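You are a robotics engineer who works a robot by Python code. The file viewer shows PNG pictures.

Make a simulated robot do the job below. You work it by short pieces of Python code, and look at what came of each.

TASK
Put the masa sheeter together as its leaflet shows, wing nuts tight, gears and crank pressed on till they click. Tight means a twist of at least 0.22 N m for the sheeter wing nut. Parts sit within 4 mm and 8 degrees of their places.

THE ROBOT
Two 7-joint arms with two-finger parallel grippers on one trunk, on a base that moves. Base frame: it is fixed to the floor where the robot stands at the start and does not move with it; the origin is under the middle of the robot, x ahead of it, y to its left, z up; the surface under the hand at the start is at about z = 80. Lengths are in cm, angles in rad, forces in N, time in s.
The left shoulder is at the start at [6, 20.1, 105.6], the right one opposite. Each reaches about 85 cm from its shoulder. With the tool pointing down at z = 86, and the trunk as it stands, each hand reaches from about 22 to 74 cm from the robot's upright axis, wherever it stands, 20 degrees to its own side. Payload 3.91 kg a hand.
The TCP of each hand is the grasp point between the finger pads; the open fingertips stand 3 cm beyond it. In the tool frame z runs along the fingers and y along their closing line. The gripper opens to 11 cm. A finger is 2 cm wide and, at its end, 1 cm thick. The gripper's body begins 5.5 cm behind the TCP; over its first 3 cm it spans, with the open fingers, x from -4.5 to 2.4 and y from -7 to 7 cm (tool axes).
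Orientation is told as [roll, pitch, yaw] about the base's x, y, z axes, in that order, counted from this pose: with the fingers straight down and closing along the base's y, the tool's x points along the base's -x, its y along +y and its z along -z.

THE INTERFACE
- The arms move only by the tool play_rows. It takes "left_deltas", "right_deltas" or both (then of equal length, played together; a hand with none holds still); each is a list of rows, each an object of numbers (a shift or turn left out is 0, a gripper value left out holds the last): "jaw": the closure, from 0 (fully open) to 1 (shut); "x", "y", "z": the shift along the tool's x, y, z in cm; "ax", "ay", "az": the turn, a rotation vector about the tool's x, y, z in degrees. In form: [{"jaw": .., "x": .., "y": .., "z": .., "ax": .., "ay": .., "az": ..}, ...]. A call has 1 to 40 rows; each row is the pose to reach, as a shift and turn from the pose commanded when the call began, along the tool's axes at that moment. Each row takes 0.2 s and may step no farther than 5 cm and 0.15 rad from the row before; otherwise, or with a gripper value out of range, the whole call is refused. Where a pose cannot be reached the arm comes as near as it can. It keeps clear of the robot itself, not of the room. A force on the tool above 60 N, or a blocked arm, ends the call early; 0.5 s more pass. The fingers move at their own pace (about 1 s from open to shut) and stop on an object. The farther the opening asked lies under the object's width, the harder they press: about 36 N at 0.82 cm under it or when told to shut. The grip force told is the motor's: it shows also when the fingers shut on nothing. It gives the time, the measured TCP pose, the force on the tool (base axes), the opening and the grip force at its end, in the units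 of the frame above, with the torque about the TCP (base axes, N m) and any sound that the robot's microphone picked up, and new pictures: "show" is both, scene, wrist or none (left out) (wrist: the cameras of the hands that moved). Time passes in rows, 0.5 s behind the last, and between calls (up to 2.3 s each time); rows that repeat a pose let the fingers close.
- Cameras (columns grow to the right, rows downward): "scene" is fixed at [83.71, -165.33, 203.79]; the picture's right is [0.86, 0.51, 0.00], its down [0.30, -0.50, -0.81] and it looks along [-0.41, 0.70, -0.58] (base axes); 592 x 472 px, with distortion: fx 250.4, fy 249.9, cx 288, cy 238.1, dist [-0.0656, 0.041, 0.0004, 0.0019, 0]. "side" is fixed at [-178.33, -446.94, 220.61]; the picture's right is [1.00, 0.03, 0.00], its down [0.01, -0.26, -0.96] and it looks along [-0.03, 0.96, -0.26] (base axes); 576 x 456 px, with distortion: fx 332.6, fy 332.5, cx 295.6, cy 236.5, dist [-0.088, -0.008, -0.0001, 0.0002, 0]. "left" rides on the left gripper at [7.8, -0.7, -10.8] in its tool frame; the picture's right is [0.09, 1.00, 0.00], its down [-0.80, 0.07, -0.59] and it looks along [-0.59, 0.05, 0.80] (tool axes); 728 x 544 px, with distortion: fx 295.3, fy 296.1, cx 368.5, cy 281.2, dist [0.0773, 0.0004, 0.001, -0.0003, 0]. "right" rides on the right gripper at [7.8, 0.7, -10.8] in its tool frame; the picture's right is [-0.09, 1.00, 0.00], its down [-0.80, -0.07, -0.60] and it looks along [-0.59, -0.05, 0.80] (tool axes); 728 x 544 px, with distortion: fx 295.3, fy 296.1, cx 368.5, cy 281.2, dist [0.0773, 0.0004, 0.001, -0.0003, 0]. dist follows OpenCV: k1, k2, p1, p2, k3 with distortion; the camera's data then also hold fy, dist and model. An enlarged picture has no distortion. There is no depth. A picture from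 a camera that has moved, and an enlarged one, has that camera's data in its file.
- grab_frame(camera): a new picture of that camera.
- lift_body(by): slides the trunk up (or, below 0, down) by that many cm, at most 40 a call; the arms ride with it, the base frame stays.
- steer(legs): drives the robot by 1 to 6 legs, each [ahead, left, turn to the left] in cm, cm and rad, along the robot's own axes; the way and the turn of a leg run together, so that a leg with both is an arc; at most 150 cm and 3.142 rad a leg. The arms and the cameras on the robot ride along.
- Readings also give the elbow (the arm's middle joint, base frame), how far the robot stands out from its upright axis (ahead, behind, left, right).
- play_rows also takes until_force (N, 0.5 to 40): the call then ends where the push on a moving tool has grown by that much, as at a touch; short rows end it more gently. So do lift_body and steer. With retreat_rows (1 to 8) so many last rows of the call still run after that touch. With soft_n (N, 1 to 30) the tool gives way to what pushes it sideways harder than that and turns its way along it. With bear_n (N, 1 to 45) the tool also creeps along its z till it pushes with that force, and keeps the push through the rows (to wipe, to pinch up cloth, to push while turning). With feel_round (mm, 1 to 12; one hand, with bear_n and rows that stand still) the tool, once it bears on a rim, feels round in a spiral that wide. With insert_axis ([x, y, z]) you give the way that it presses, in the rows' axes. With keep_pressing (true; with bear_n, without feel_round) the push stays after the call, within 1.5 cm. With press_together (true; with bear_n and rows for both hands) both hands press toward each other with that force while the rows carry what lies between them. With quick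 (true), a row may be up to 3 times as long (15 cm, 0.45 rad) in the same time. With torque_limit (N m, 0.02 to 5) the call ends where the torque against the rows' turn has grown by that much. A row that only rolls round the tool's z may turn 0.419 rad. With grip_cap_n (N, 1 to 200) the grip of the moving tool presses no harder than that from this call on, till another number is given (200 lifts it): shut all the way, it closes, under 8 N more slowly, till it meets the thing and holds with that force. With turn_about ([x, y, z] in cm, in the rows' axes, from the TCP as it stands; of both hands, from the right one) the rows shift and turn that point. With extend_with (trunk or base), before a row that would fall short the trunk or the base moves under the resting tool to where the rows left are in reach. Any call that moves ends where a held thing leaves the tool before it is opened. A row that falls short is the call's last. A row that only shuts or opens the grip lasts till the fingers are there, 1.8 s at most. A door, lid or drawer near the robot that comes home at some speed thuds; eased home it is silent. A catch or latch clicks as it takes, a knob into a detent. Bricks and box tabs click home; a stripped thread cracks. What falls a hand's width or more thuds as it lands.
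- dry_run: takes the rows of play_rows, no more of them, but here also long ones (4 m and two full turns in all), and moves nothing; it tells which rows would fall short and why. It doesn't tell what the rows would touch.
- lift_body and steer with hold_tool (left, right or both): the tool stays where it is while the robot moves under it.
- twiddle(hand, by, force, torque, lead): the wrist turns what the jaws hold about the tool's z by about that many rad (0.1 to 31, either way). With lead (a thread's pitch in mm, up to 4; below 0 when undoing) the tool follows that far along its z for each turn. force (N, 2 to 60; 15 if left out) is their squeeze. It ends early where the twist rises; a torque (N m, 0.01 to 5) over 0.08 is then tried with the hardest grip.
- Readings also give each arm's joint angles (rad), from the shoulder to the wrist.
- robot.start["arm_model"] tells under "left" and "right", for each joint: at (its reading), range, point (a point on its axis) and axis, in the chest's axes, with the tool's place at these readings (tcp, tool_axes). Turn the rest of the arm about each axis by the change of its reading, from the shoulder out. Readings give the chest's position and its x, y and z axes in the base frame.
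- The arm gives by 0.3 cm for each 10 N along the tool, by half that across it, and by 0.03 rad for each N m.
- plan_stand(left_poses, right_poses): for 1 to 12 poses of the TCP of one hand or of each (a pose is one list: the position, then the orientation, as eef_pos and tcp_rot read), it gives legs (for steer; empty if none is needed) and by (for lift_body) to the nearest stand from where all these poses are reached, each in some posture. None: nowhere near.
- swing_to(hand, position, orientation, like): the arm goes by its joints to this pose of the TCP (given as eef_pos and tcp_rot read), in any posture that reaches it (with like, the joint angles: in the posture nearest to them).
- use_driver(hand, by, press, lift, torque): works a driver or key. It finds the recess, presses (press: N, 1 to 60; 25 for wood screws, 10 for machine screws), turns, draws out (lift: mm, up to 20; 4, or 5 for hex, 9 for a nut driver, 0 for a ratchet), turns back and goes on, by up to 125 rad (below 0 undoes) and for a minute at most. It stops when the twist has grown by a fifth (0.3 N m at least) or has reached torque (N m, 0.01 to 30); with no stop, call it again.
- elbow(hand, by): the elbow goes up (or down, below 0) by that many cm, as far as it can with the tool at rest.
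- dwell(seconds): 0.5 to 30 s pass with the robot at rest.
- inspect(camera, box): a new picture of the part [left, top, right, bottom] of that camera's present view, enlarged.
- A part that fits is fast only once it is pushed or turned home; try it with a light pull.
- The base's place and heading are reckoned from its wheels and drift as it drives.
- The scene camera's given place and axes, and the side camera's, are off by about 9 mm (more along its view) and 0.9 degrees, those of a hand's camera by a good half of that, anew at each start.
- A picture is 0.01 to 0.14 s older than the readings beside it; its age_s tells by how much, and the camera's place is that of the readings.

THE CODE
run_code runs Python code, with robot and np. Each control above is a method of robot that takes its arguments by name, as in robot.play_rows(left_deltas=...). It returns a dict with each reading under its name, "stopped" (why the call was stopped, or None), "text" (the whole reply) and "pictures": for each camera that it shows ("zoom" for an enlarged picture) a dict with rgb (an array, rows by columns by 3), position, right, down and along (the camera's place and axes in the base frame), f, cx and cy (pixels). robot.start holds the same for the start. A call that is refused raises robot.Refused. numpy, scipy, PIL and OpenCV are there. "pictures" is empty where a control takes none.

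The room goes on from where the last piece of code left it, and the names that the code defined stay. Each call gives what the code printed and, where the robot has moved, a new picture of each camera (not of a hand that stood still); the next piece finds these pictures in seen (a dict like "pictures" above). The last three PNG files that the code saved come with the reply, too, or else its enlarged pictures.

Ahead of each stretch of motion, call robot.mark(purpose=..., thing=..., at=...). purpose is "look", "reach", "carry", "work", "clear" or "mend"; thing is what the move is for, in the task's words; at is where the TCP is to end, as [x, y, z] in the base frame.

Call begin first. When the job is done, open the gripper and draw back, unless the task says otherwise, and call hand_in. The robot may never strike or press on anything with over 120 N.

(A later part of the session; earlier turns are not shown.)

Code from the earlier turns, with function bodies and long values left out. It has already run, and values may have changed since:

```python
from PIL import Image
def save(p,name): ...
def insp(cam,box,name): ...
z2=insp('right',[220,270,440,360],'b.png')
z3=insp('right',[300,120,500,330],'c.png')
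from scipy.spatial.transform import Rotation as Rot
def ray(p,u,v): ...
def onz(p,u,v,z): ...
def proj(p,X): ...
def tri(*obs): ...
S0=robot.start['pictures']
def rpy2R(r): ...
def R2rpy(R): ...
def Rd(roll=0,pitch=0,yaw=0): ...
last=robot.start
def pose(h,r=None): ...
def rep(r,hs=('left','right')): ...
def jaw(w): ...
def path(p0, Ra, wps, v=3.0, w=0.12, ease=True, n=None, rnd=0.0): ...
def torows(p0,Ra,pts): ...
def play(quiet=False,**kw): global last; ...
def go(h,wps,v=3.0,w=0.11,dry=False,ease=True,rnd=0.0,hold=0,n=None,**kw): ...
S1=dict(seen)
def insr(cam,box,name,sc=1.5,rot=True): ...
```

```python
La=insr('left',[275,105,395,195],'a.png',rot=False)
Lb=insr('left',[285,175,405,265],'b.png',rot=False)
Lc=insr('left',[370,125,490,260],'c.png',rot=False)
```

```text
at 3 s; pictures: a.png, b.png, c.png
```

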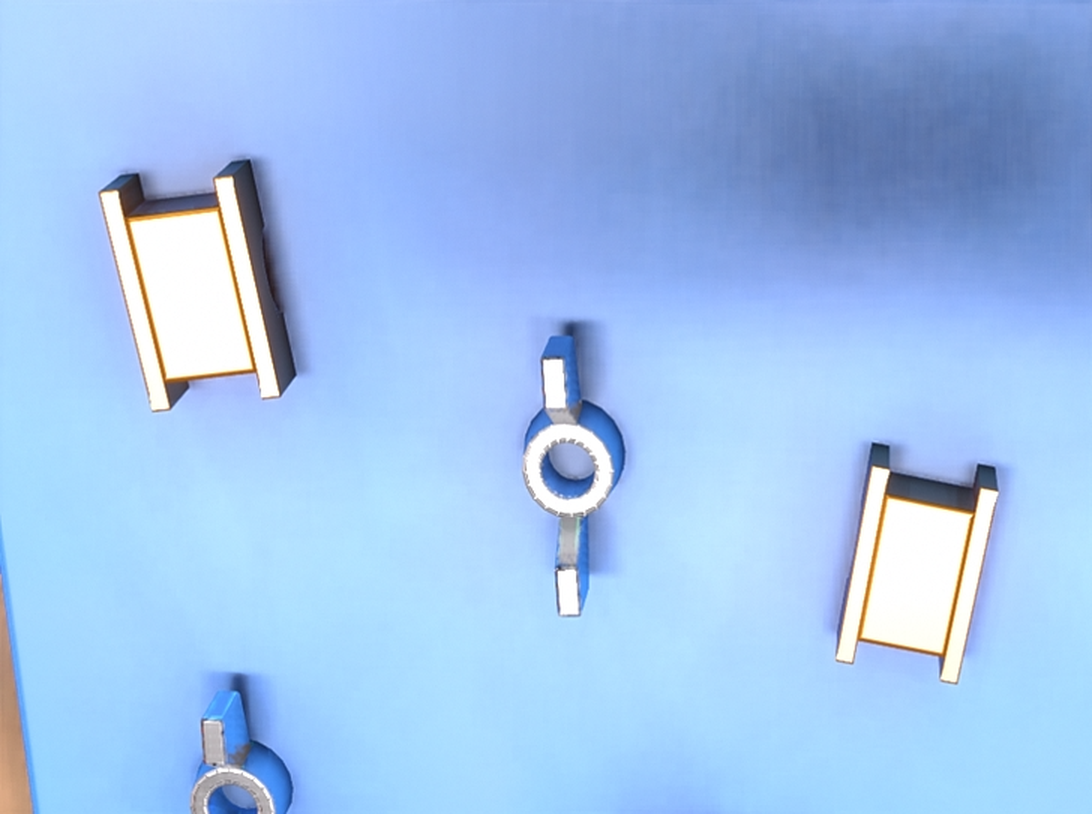

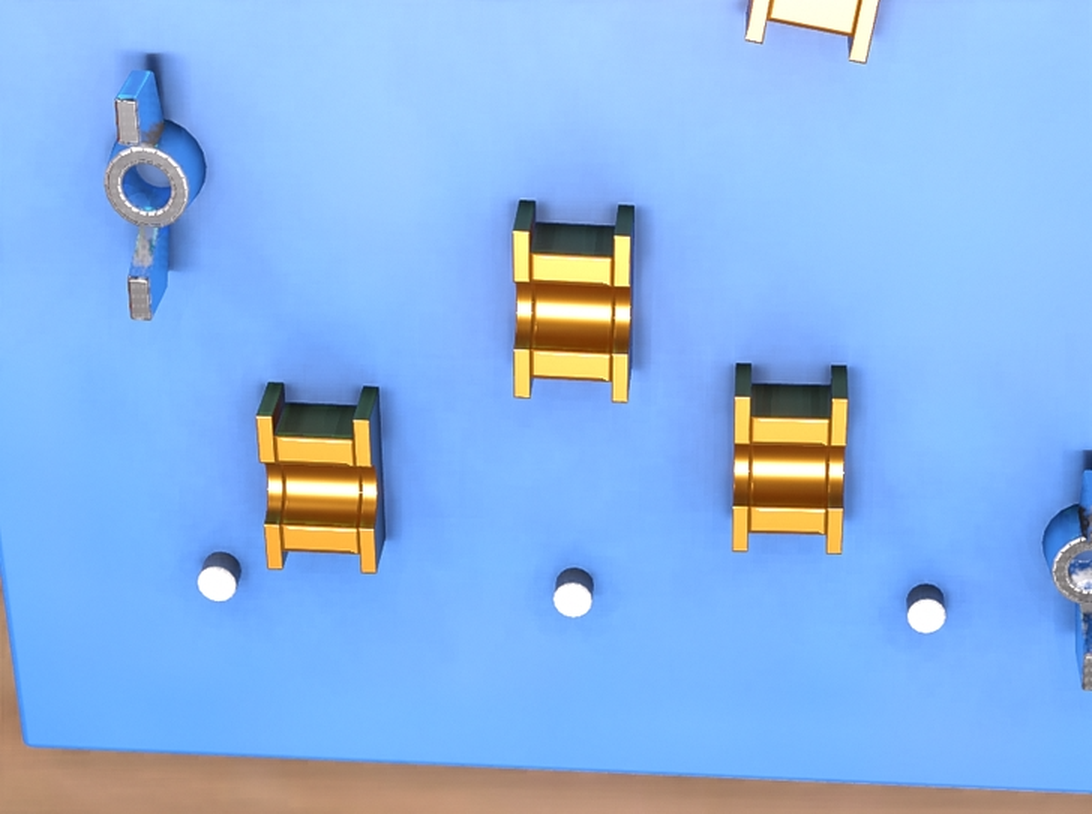

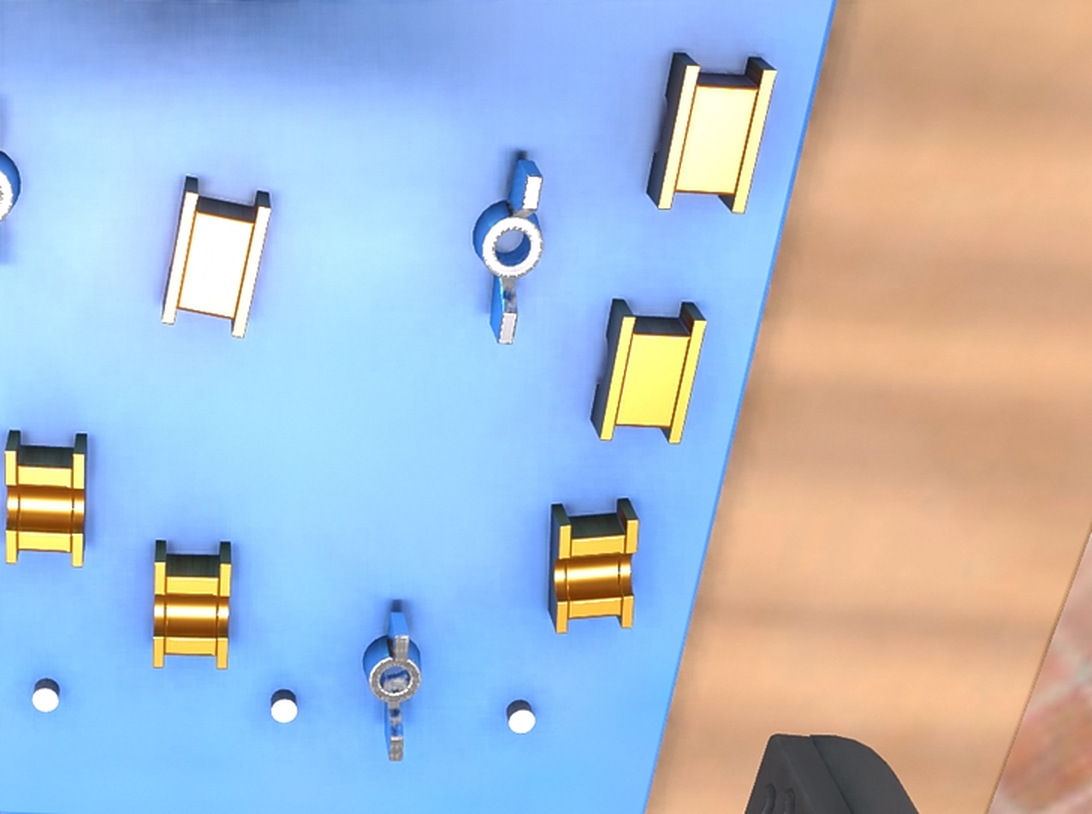

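```python
V={}
CAL={'left':np.zeros(6),'right':np.zeros(6)}
def scaled(p,s):
    q=dict(p); im=np.asarray(p['rgb']).astype(np.uint8)
    if s!=1: im=np.asarray(Image.fromarray(im).resize((int(round(im.shape[1]*s)),int(round(im.shape[0]*s))),Image.LANCZOS))
    q['rgb']=im;q['f']=p['f']*s;q['cx']=(p['cx']+.5)*s-.5;q['cy']=(p['cy']+.5)*s-.5
    if 'fy' in p: q['fy']=p['fy']*s
    return q
def cal(p,c=None):
    if isinstance(p,str): p=V[p]
    if c is None: c=CAL.get(p.get('cam'))
    if c is None: return p
    q=dict(p);Rc=np.stack([p['right'],p['down'],p['along']],1)
    U,_,Vt=np.linalg.svd(Rc);Rc=U@Vt
    R2=Rc@Rot.from_rotvec(c[3:]).as_matrix()
    q['position']=np.array(p['position'])+Rc@c[:3];q['right'],q['down'],q['along']=R2.T
    return q
def reg(name,p,cam,s=1.5,sv=True,key=None):
    q=scaled(p,s);q['cam']=cam;q['key']=key or (cam,tuple(np.round(p['position'],2)));V[name]=q
    if sv: save(q,name+'.png')
    return q
def Z(name,cam,box,s=1.5):
    r=robot.inspect(camera=cam,box=[int(round(b)) for b in box])
    return reg(name,r['pictures']['zoom'],cam,s)
reg('r0f',z3,'right',sv=False);reg('r0g',z2,'right',sv=False)
reg('l0a',La,'left',sv=False);reg('l0b',Lb,'left',sv=False);reg('l0c',Lc,'left',sv=False)
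reg('R0',S0['right'],'right',1,sv=False);reg('L0',S0['left'],'left',1,sv=False);reg('R1',S1['right'],'right',1,sv=False)
Z('l0f','left',[110,135,260,295]);Z('l0g','left',[0,125,140,300]);save(V['r0f'],'r0f.png')
```

```text
at 3 s; pictures: l0f.png, l0g.png, r0f.png
```

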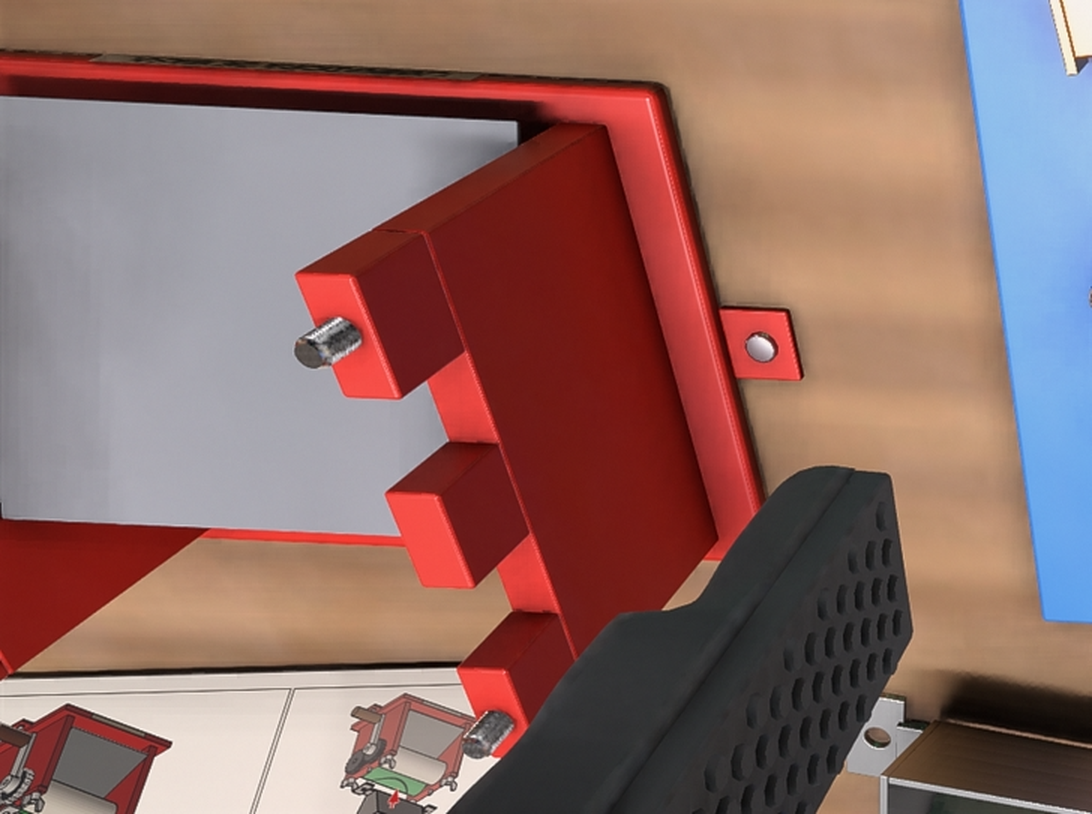

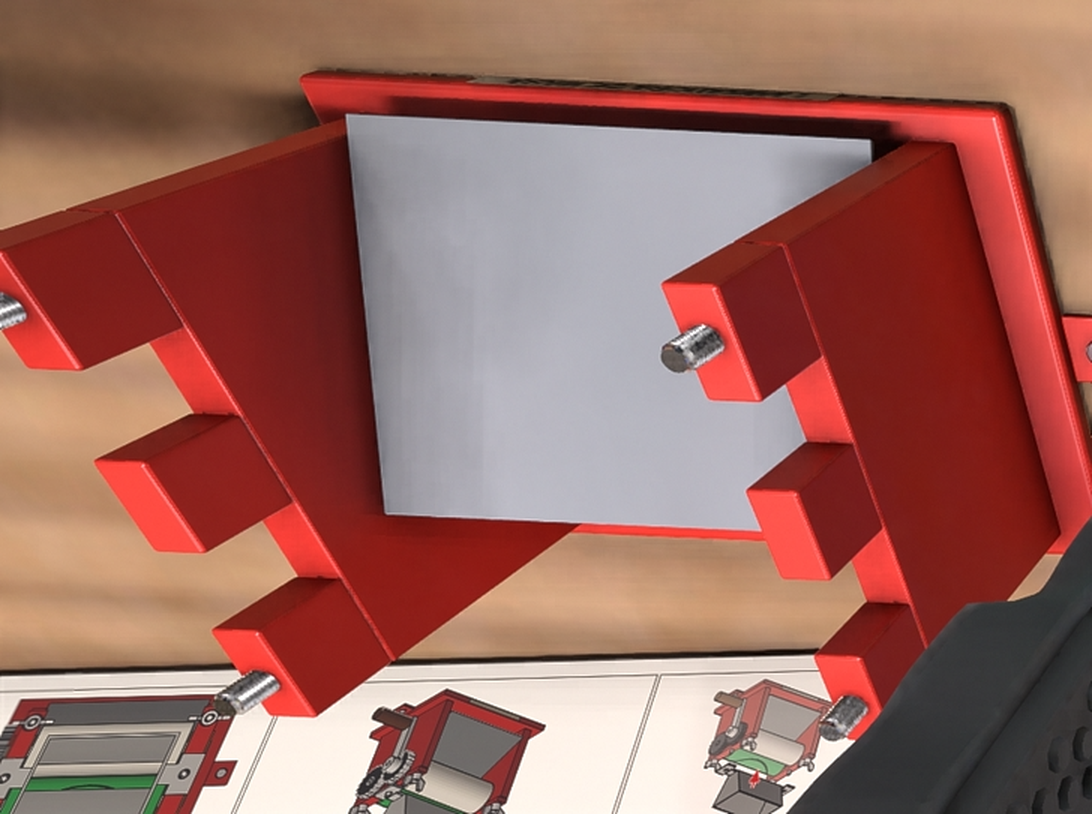

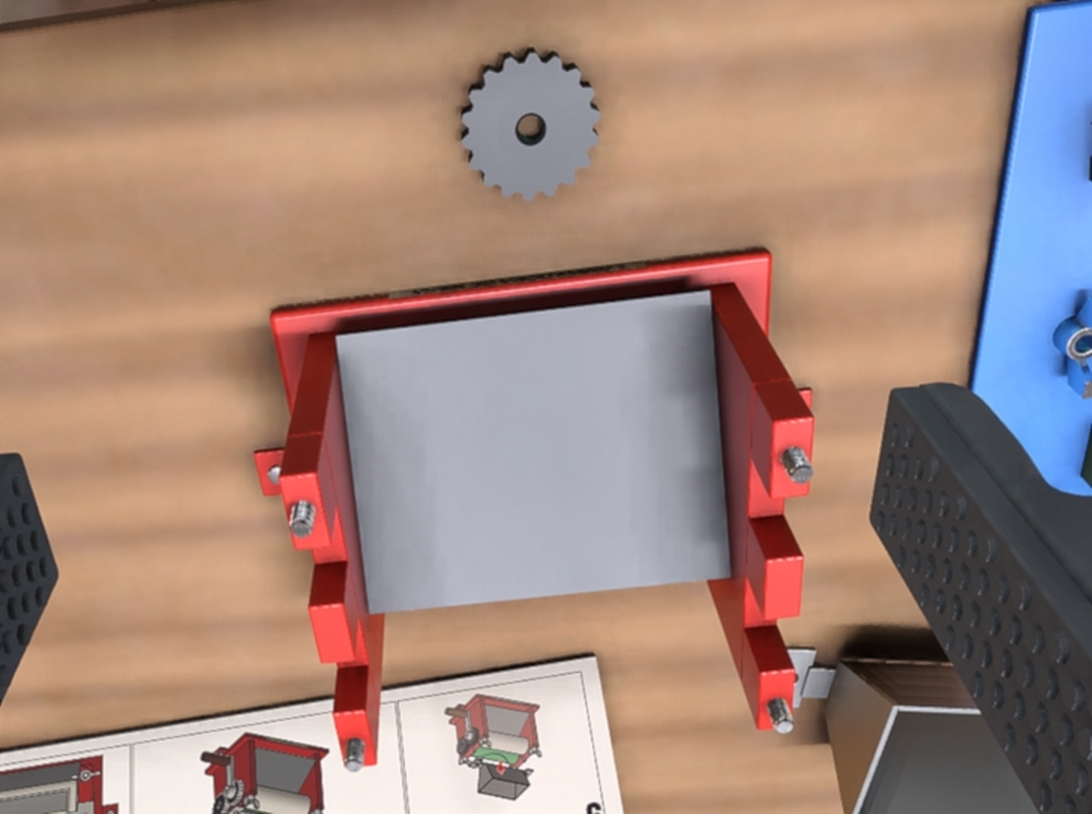

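```python
def T(*obs):
    return tri(*[(cal(n),u,v) for n,u,v in obs])
def O(n,u,v,z): return onz(cal(n),u,v,z)
# L = left (+y) plate, R = right plate; o/i = outer/inner; numbers 1..6 = post edges from front to back
OBS={
'Lo1':[('l0f',351,275),('l0g',714,283),('r0f',813,417)],
'Li1':[('l0f',296,273),('l0g',663,282),('r0f',773,420)],
'Lo2':[('l0f',399,398),('l0g',759,401),('r0f',812,495)],
'Li2':[('l0f',344,397),('l0g',708,400),('r0f',771,498)],
'Lo3':[('l0f',438,493),('l0g',797,490),('r0f',803,557)],
'Li3':[('l0f',386,492),('l0g',748,489),('r0f',765,560)],
'Lo4':[('l0f',473,587),('l0g',830,579),('r0f',801,616)],
'Li4':[('l0f',423,586),('l0g',783,578),('r0f',765,619)],
'Lo5':[('l0f',506,669),('l0g',860,657),('r0f',795,669)],
'Li5':[('l0f',458,669),('l0g',815,656),('r0f',760,672)],
'Ri3':[('l0g',145,461),('r0f',344,602)],
'Ro3':[('l0g',95,460),('r0f',309,606)],
'Ri4':[('l0g',203,552),('r0f',354,660)],
'Ro4':[('l0g',156,551),('r0f',320,663)],
'Ri5':[('l0g',259,630),('r0f',366,710)],
'Ro5':[('l0g',213,629),('r0f',333,713)],
'Ri6':[('l0g',316,716),('r0f',377,763)],
'Ri2':[('l0g',81,369),('r0f',330,545)],
'sLF':[('l0f',308,353),('l0g',674,358),('r0f',801,473)],
'sRB':[('l0g',224,707),('r0f',352,765)],
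'sLB':[('l0g',830,733),('r0f',783,726)],
'chRF':[('l0g',346,114),('r0f',337,336)],
'chRB':[('l0g',385,514),('r0f',370,613)],
'chLF':[('l0g',871,140),('r0f',710,291)],
'Lfloor3':[('l0f',449,442),('l0g',806,442),('r0f',747,518)],
}
for k,o in OBS.items(): print(k,*T(*o))
for n,uv in dict(b=(272,311),c=(770,251)).items(): print(O('r0f',*uv,81))
```

```text
Lo1 [48.25  4.98 93.98] [0.03 0.06 0.09]
Li1 [48.36  3.68 93.86] [0.01 0.03 0.05]
Lo2 [51.17  5.21 94.15] [0.07 0.06 0.12]
Li2 [51.31  3.84 94.  ] [0.04 0.04 0.08]
Lo3 [53.81  5.22 93.94] [0.1  0.11 0.21]
Li3 [53.94  3.89 93.83] [0.08 0.09 0.17]
Lo4 [56.43  5.38 94.05] [0.1 0.1 0.2]
Li4 [56.54  4.07 93.97] [0.08 0.09 0.17]
Lo5 [59.04  5.43 93.96] [0.13 0.11 0.23]
Li5 [59.18  4.11 93.87] [0.1  0.11 0.2 ]
Ri3 [ 54.7  -11.8   93.56] [0.12 0.12]
Ro3 [ 54.82 -13.16  93.5 ] [0.11 0.11]
Ri4 [ 57.45 -11.76  93.59] [0.15 0.15]
Ro4 [ 57.58 -13.13  93.49] [0.14 0.14]
Ri5 [ 60.01 -11.59  93.59] [0.19 0.19]
Ro5 [ 60.14 -12.96  93.51] [0.18 0.18]
Ri6 [ 63.   -11.48  93.58] [0.18 0.18]
Ri2 [ 52.17 -11.99  93.52] [0.09 0.09]
sLF [49.61  4.37 95.33] [0.03 0.04 0.07]
sRB [ 61.75 -12.31  94.96] [0.17 0.17]
sLB [60.82  4.79 95.35] [0.16 0.16]
chRF [ 48.56 -11.89  82.93] [0.04 0.04]
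chRB [ 59.01 -11.51  88.39] [0.12 0.12]
chLF [47.83  3.59 83.32] [0.05 0.05]
Lfloor3 [53.96  3.87 90.92] [0.07 0.07 0.14]
[ 48.01 -14.78  81.  ]
[47.28  6.51 81.  ]
at 3 s; pictures: none, as the robot has not moved
```

```python
def quad(n,pts,z):
    P=np.array([O(n,u,v,z) for u,v in pts]) # order: near-right(-y), near-left, far-left, far-right
    c=P.mean(0); ex=(P[2]+P[3]-P[0]-P[1])/2; ey=(P[1]+P[2]-P[0]-P[3])/2
    return c,np.linalg.norm(ex),np.linalg.norm(ey),np.degrees(np.arctan2(ex[1],ex[0])),np.degrees(np.arctan2(-ey[0],ey[1]))
BL={'lo1':('l0b',[(257,416),(369,419),(376,573),(268,569)]),
'lo2':('l0b',[(513,231),(632,236),(627,402),(514,397)]),
'lo3':('l0b',[(734,396),(848,399),(842,553),(732,550)]),
'lo4':('l0c',[(558,518),(638,517),(633,626),(555,632)]),
'up1':('l0a',[(100,192),(233,176),(280,396),(151,410)]),
'up2':('l0a',[(869,465),(998,490),(959,683),(836,661)]),
'up3':('l0c',[(686,64),(777,70),(744,212),(657,209)]),
'up4':('l0c',[(623,315),(706,318),(680,442),(599,439)])}
for k,(n,p) in BL.items(): print(k,quad(n,p,81.9))
for n,u,v in [('l0a',568,470),('l0b',146,186),('l0c',513,246),('l0c',395,680)]: print('nut',O(n,u,v,81.7))
for n,u,v in [('l0b',217,583),('l0b',573,599),('l0b',926,615),('l0c',521,719)]: print('peg',O(n,u,v,81.2))
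Z('l1a','left',[220,215,380,345])
Z('l1b','left',[370,290,490,370])
Z('l1c','left',[440,230,600,350])
```

```text
lo1 (array([57.75, 22.61, 81.9 ]), np.float64(3.2004726513779174), np.float64(2.074699827750559), np.float64(2.59174364267275), np.float64(3.130998521704124))
lo2 (array([53.77, 27.22, 81.9 ]), np.float64(3.182483346886715), np.float64(2.1004670141753166), np.float64(2.0805519327919226), np.float64(2.532055947874951))
lo3 (array([56.54, 31.45, 81.9 ]), np.float64(3.1762938104988225), np.float64(2.1076103227770977), np.float64(4.108621974713576), np.float64(3.4722974234432953))
lo4 (array([54.28, 42.38, 81.9 ]), np.float64(3.3214685360149874), np.float64(2.153820438404275), np.float64(11.050097237378676), np.float64(7.990856457356231))
up1 (array([43.76, 19.38, 81.9 ]), np.float64(3.1727136036271606), np.float64(2.0966273990055657), np.float64(10.794215509983655), np.float64(11.021780407546437))
up2 (array([47.01, 31.12, 81.9 ]), np.float64(3.1951461489757578), np.float64(2.130231674724632), np.float64(-4.877663273462542), np.float64(-5.135700575569694))
up3 (array([43.05, 42.69, 81.9 ]), np.float64(3.2059572514882313), np.float64(2.1363361191322428), np.float64(2.017039407163341), np.float64(2.4609360892796666))
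up4 (array([48.85, 42.58, 81.9 ]), np.float64(3.2221981872238272), np.float64(2.117586533675128), np.float64(2.6136871215138044), np.float64(3.02579435195192))
nut [45.89 25.32 81.7 ]
nut [52.07 19.61 81.7 ]
nut [45.93 38.41 81.7 ]
nut [58.1  37.45 81.7 ]
peg [60.18 20.53 81.2 ]
peg [59.91 27.5  81.2 ]
peg [59.64 34.47 81.2 ]
peg [59.3  41.43 81.2 ]
at 3 s; pictures: l1a.png, l1b.png, l1c.png
```

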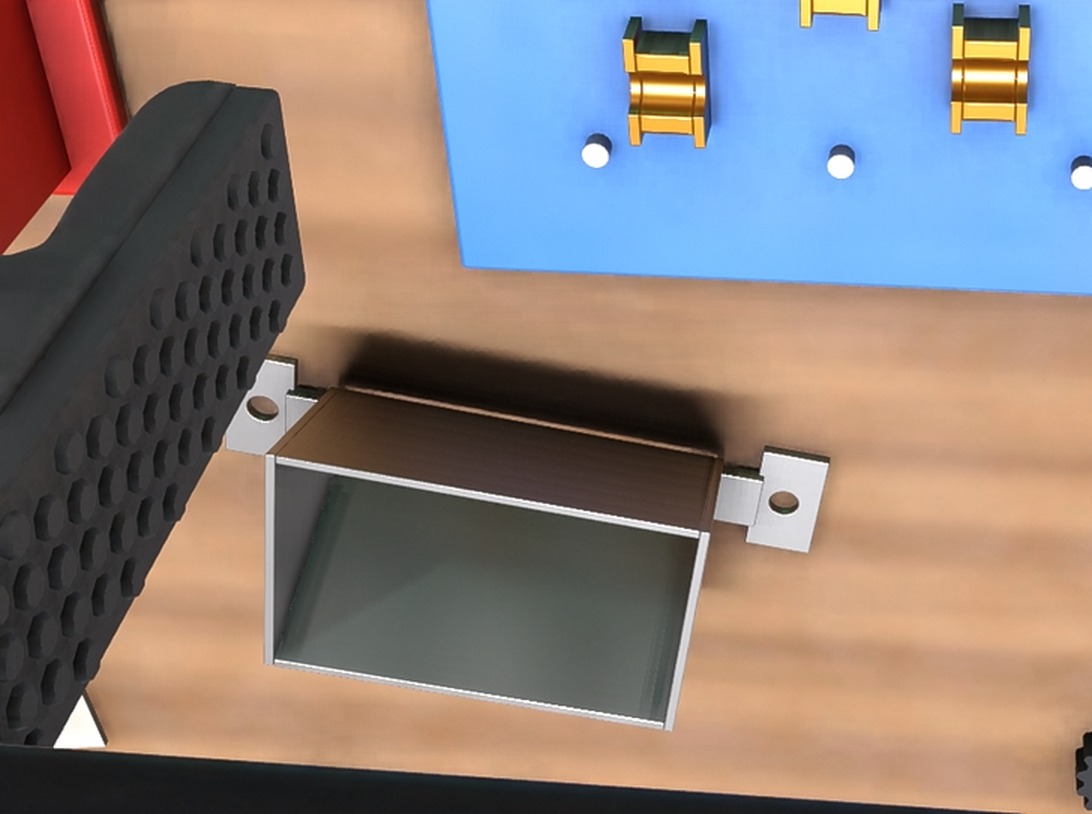

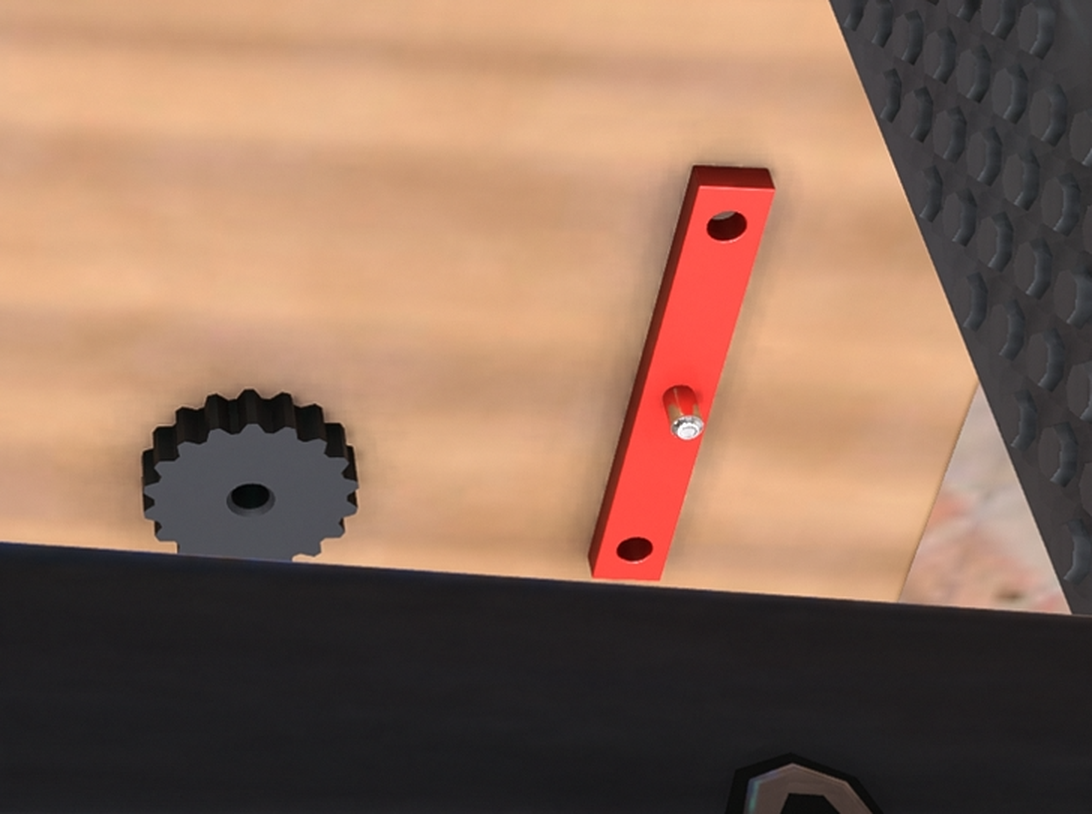

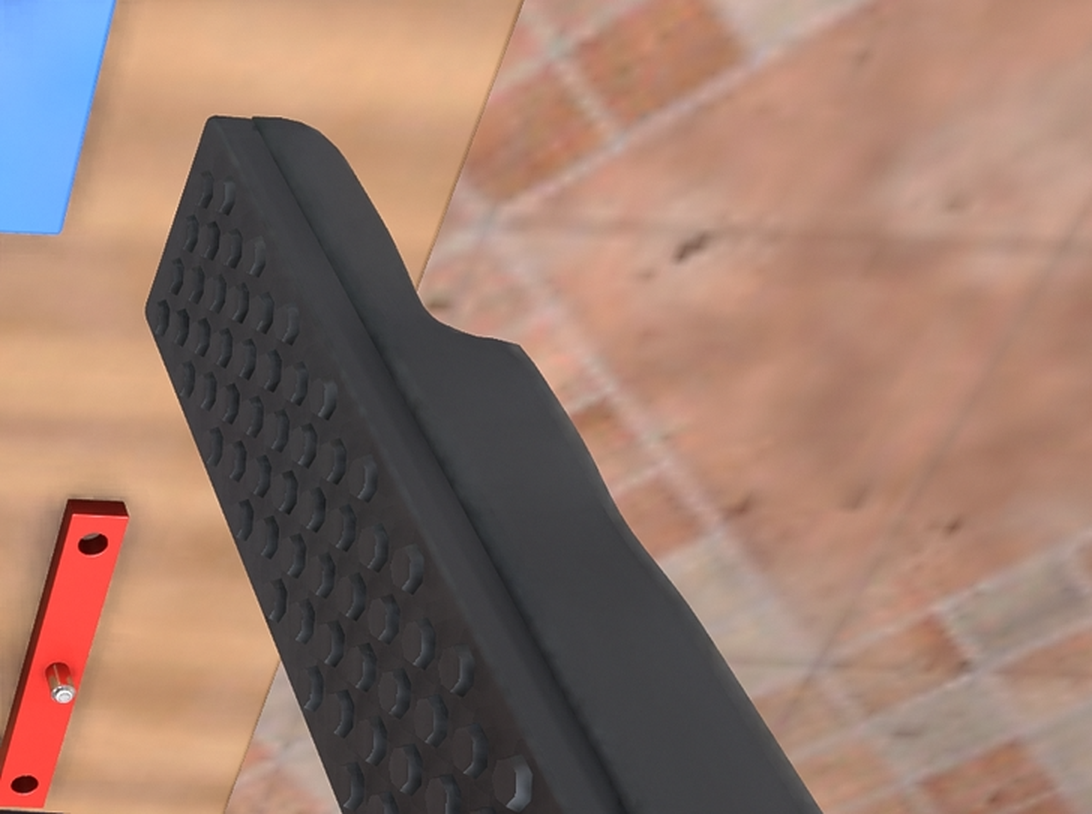

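```python
def rel(p,h,r):
    t,R=pose(h,r);Rc=np.stack([p['right'],p['down'],p['along']],1)
    return R.T@(p['position']-t),Rot.from_matrix(R.T@Rc).as_rotvec()
np.set_printoptions(precision=4)
print(rel(S0['right'],'right',robot.start));print(rel(S1['right'],'right',last));print(rel(S0['left'],'left',robot.start));print(rel(V['l1a'],'left',last))
print(last['left_eef_pos'],last['left_tcp_rot'],V['l1a']['position'],V['l0a']['position'],S0['left']['position'],V['l1a']['along'],S0['left']['along'])
print(last['text'])
np.set_printoptions(precision=2)
t,R=pose('left')
for n,u,v,y in [('l1a',277,90,-5.5),('l1a',305,278,-5.5),('l1c',210,117,5.5),('l1c',145,313,5.5)]:
    o,d=ray(V[n],u,v);o=R.T@(o-t);d=R.T@d;print(o+d*(y-o[1])/d[1])
```

```text
(array([  7.6816,   0.5208, -10.8141]), array([-0.4822, -0.5292,  1.5971]))
(array([  7.8311,   0.527 , -10.8134]), array([-0.4843, -0.5271,  1.598 ]))
(array([  7.8834,  -0.703 , -10.8757]), array([-0.514 , -0.4729,  1.428 ]))
(array([  7.8734,  -0.693 , -10.8757]), array([-0.5131, -0.4724,  1.4281]))
[41.77, 29.67, 117.32] [-0.001, 0.003, 0.001] [ 33.93  28.98 128.22] [ 33.93  28.98 128.22] [ 33.89  28.99 128.18] [ 0.5902  0.0506 -0.8057] [ 0.5909  0.0508 -0.8051]
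t: 2.6
left_eef_pos: [41.77, 29.67, 117.32]
left_tcp_rot: [-0.001, 0.003, 0.001]
left_force: [-1.3, 0.4, 0.2]
left_moment: [0.05, 0.01, 0.01]
left_gripper_width: 10.99
left_grasp_force: 0.1
left_joint angles: [-0.051, 0.133, 0.009, 1.433, -0.351, 1.595, 0.054]
left_elbow: [10.55, 31.37, 137.23]
right_eef_pos: [51.79, -15.96, 116.13]
right_tcp_rot: [-0.003, -0.556, 0.004]
right_force: [-0.6, -0.8, -0.1]
right_moment: [-0.01, 0.01, 0.0]
right_gripper_width: 11.0
right_grasp_force: 0.1
right_joint angles: [-0.499, 0.216, -0.155, 1.621, -0.562, 0.932, 0.506]
right_elbow: [12.44, -28.31, 137.75]
right joints allow a turn about the tool's z of: [2.618, -3.665]
trunk travel left (down, up): [-50.0, 9.0]
robot x, y, heading: [0.03, -0.45, -0.0]
stands out: [54.2, 28.7, 37.7, 35.2]
chest position: [0.15, -0.02, 105.47]
chest axes: [[1.0, 0.0, -0.0014], [0.0, 1.0, -0.0003], [0.0014, 0.0003, 1.0]]
[ 0.84 -5.5   2.26]
[-0.89 -5.5   2.27]
[-0.01  5.5   3.68]
[-2.01  5.5   3.7 ]
at 3 s; pictures: none, as the robot has not moved
```

```python
for n,uv in dict(wS=(187,190),wL=(39,207),gS=(213,243),gL=(90,256)).items(): print(n,O('R0',*uv,83.5))
def go2(wl,wr,v=3.0,w=0.11,dry=False,rnd=0.0,hold=0,**kw):
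    pl,Rl=pose('left');pr,Rr=pose('right')
    n=max(len(path(pl,Rl,wl,v,w)),len(path(pr,Rr,wr,v,w)))
    a=path(pl,Rl,wl,v,w,n=n,rnd=rnd);b=path(pr,Rr,wr,v,w,n=n,rnd=rnd)
    a+=[a[-1]]*hold;b+=[b[-1]]*hold
    A=torows(pl,Rl,a);B=torows(pr,Rr,b)
    if dry:
        r=robot.dry_run(left_deltas=A,right_deltas=B);print(len(A),r['text']);return r
    return play(left_deltas=A,right_deltas=B,**kw)
r=go2([([53.8,27.2,94],Rd(0,0,2),3.6)],[([45,-42,102],Rd(0,0,92),7.5)],dry=True)
r=go('left',[([53.8,27.2,100],Rd(0,0,2)),([58.7,-12.4,100],Rd(0,0,2)),([58.7,-12.4,94],Rd(0,0,2))],dry=True)
r=go('right',[([45,-42,102],Rd(0,0,92)),([45,-42,85],Rd(0,0,92)),([45,-42,104],Rd(0,0,92)),([58,-4,104],Rd(0,0,92)),([58,-4,94],Rd(0,0,92))],v=10,w=.5,dry=True)
print(robot.plan_stand(left_poses=[[80,52,84,0,0,0],[85,42,84,0,0,0]]))
print(robot.plan_stand(right_poses=[[89,-63,84,0,0,1.57]]))
```

```text
wS [ 43.59 -35.84  83.5 ]
wL [ 44.92 -58.47  83.5 ]
gS [ 52.84 -35.76  83.5 ]
gL [ 53.78 -57.01  83.5 ]
18 every row is in reach
25 left hand would fall short: row 22, 23, 24, 25 (row 22: the arm would meet the other arm; short by 2.7 cm and 0.0 rad; no clear posture reaches the last pose from here; it does with the base 0.0 cm ahead and -10.0 to the left; it does with the tool turned by [-0.262, -0.017, 0.0] rad about the base axes; with extend_with the robot looks for a place from which the rows are in reach)
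14 every row is in reach
{'stopped': None, 'text': 'legs: [[30.0, 15.0, 0.0]]\nby: -20.0', 'legs': [[30.0, 15.0, 0.0]], 'by': -20.0, 'pictures': {}}
{'stopped': None, 'text': 'legs: [[30.0, -30.0, 0.0], [0.0, 0.0, 0.524]]\nby: -20.0', 'legs': [[30.0, -30.0, 0.0], [0.0, 0.0, 0.524]], 'by': -20.0, 'pictures': {}}
at 3 s; pictures: scene, side
```

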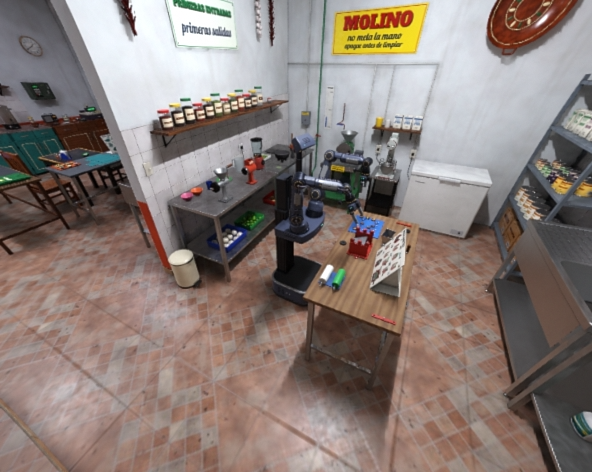

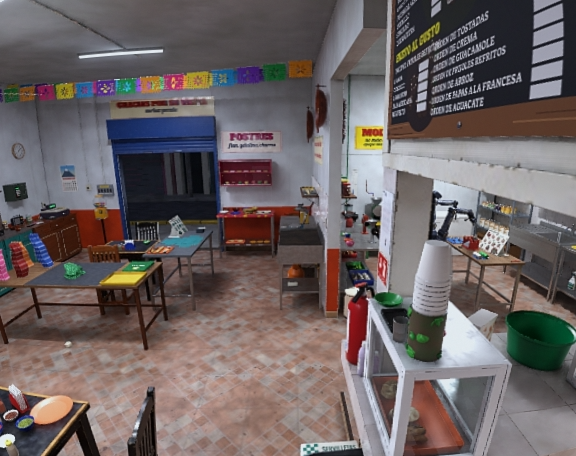

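```python
robot.mark(purpose='reach',thing='lower bearing block',at=[53.8,27.2,93])
r=go2([([53.8,27.2,93],Rd(0,0,2),3.8)],[([53,-44,106],Rd(0,0,92),7.5)])
```

```text
t 7.4 stopped: None
  left [53.71 27.24 92.98] rpy [ 0.06 -0.23  1.95] F [1.0, 0.3, -0.5] M [0.01, -0.01, -0.02] w 3.83 g 0.0 q [ 0.05  0.67 -0.05  1.45 -0.38  1.01  0.14]
  right [ 53.02 -44.11 105.88] rpy [-0.23  0.   91.67] F [0.0, 0.2, -0.9] M [-0.02, 0.02, 0.03] w 7.47 g 0.1 q [ 0.28  0.56 -0.07  1.04 -0.29  1.43 -1.91]
  | left joints allow a turn about the tool's z of: [3.491, -3.84]
  | right joints allow a turn about the tool's z of: [5.411, -1.222]
at 7 s; pictures: scene, right, left, side
```

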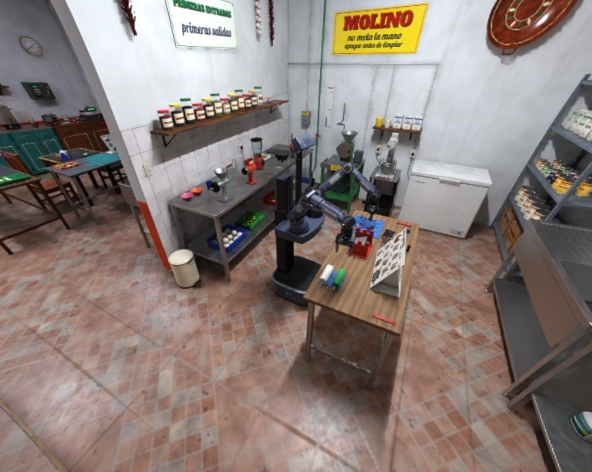

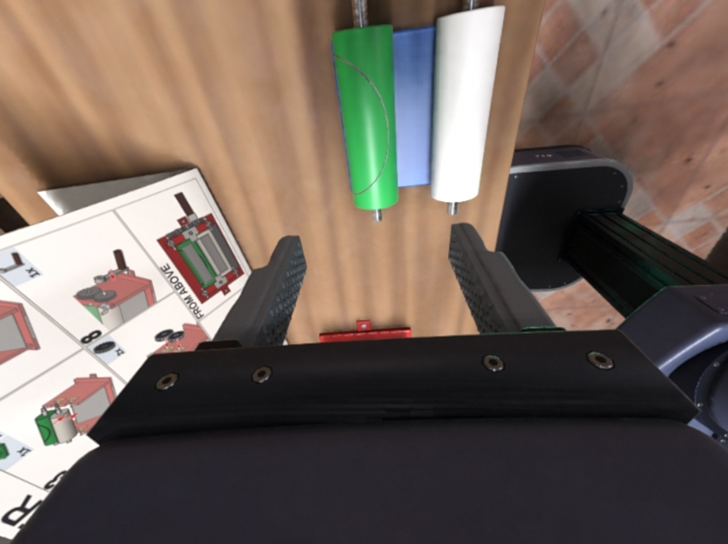

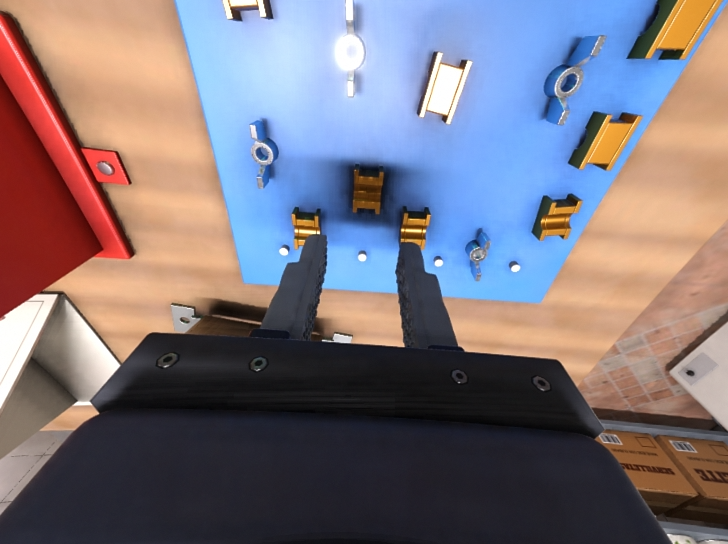

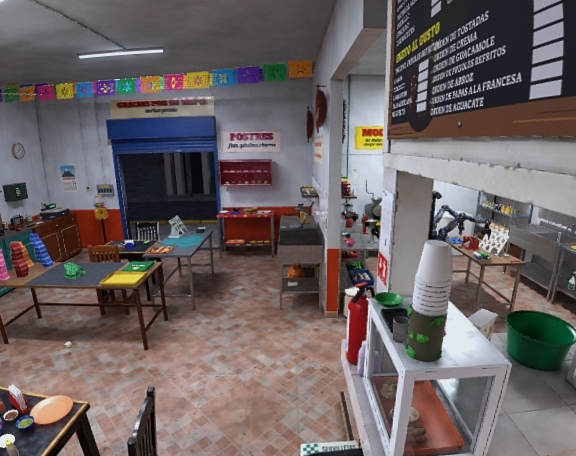

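```python
POSE={}
def note_pose(p,h): POSE[p['key']]=pose(h)
def Z(name,cam,box,s=1.5):
    r=robot.inspect(camera=cam,box=[int(round(b)) for b in box])
    q=reg(name,r['pictures']['zoom'],cam,s)
    if cam in('left','right'): q['tcp']=pose(cam);q['w']=last[cam+'_gripper_width']
    return q
reg('L2',seen['left'],'left',1,sv=False);reg('R2',seen['right'],'right',1,sv=False)
Z('l2a','left',[275,150,455,285]);Z('l2b','left',[400,40,650,290]);Z('l2c','left',[70,100,300,330])
print(rel(V['l2a'],'left',last),rel(V['R2'],'right',last))
```

```text
(array([  7.74,  -0.75, -10.95]), array([-0.52, -0.47,  1.43])) (array([  7.81,   0.74, -10.81]), array([-0.48, -0.52,  1.6 ]))
at 7 s; pictures: l2a.png, l2b.png, l2c.png
```

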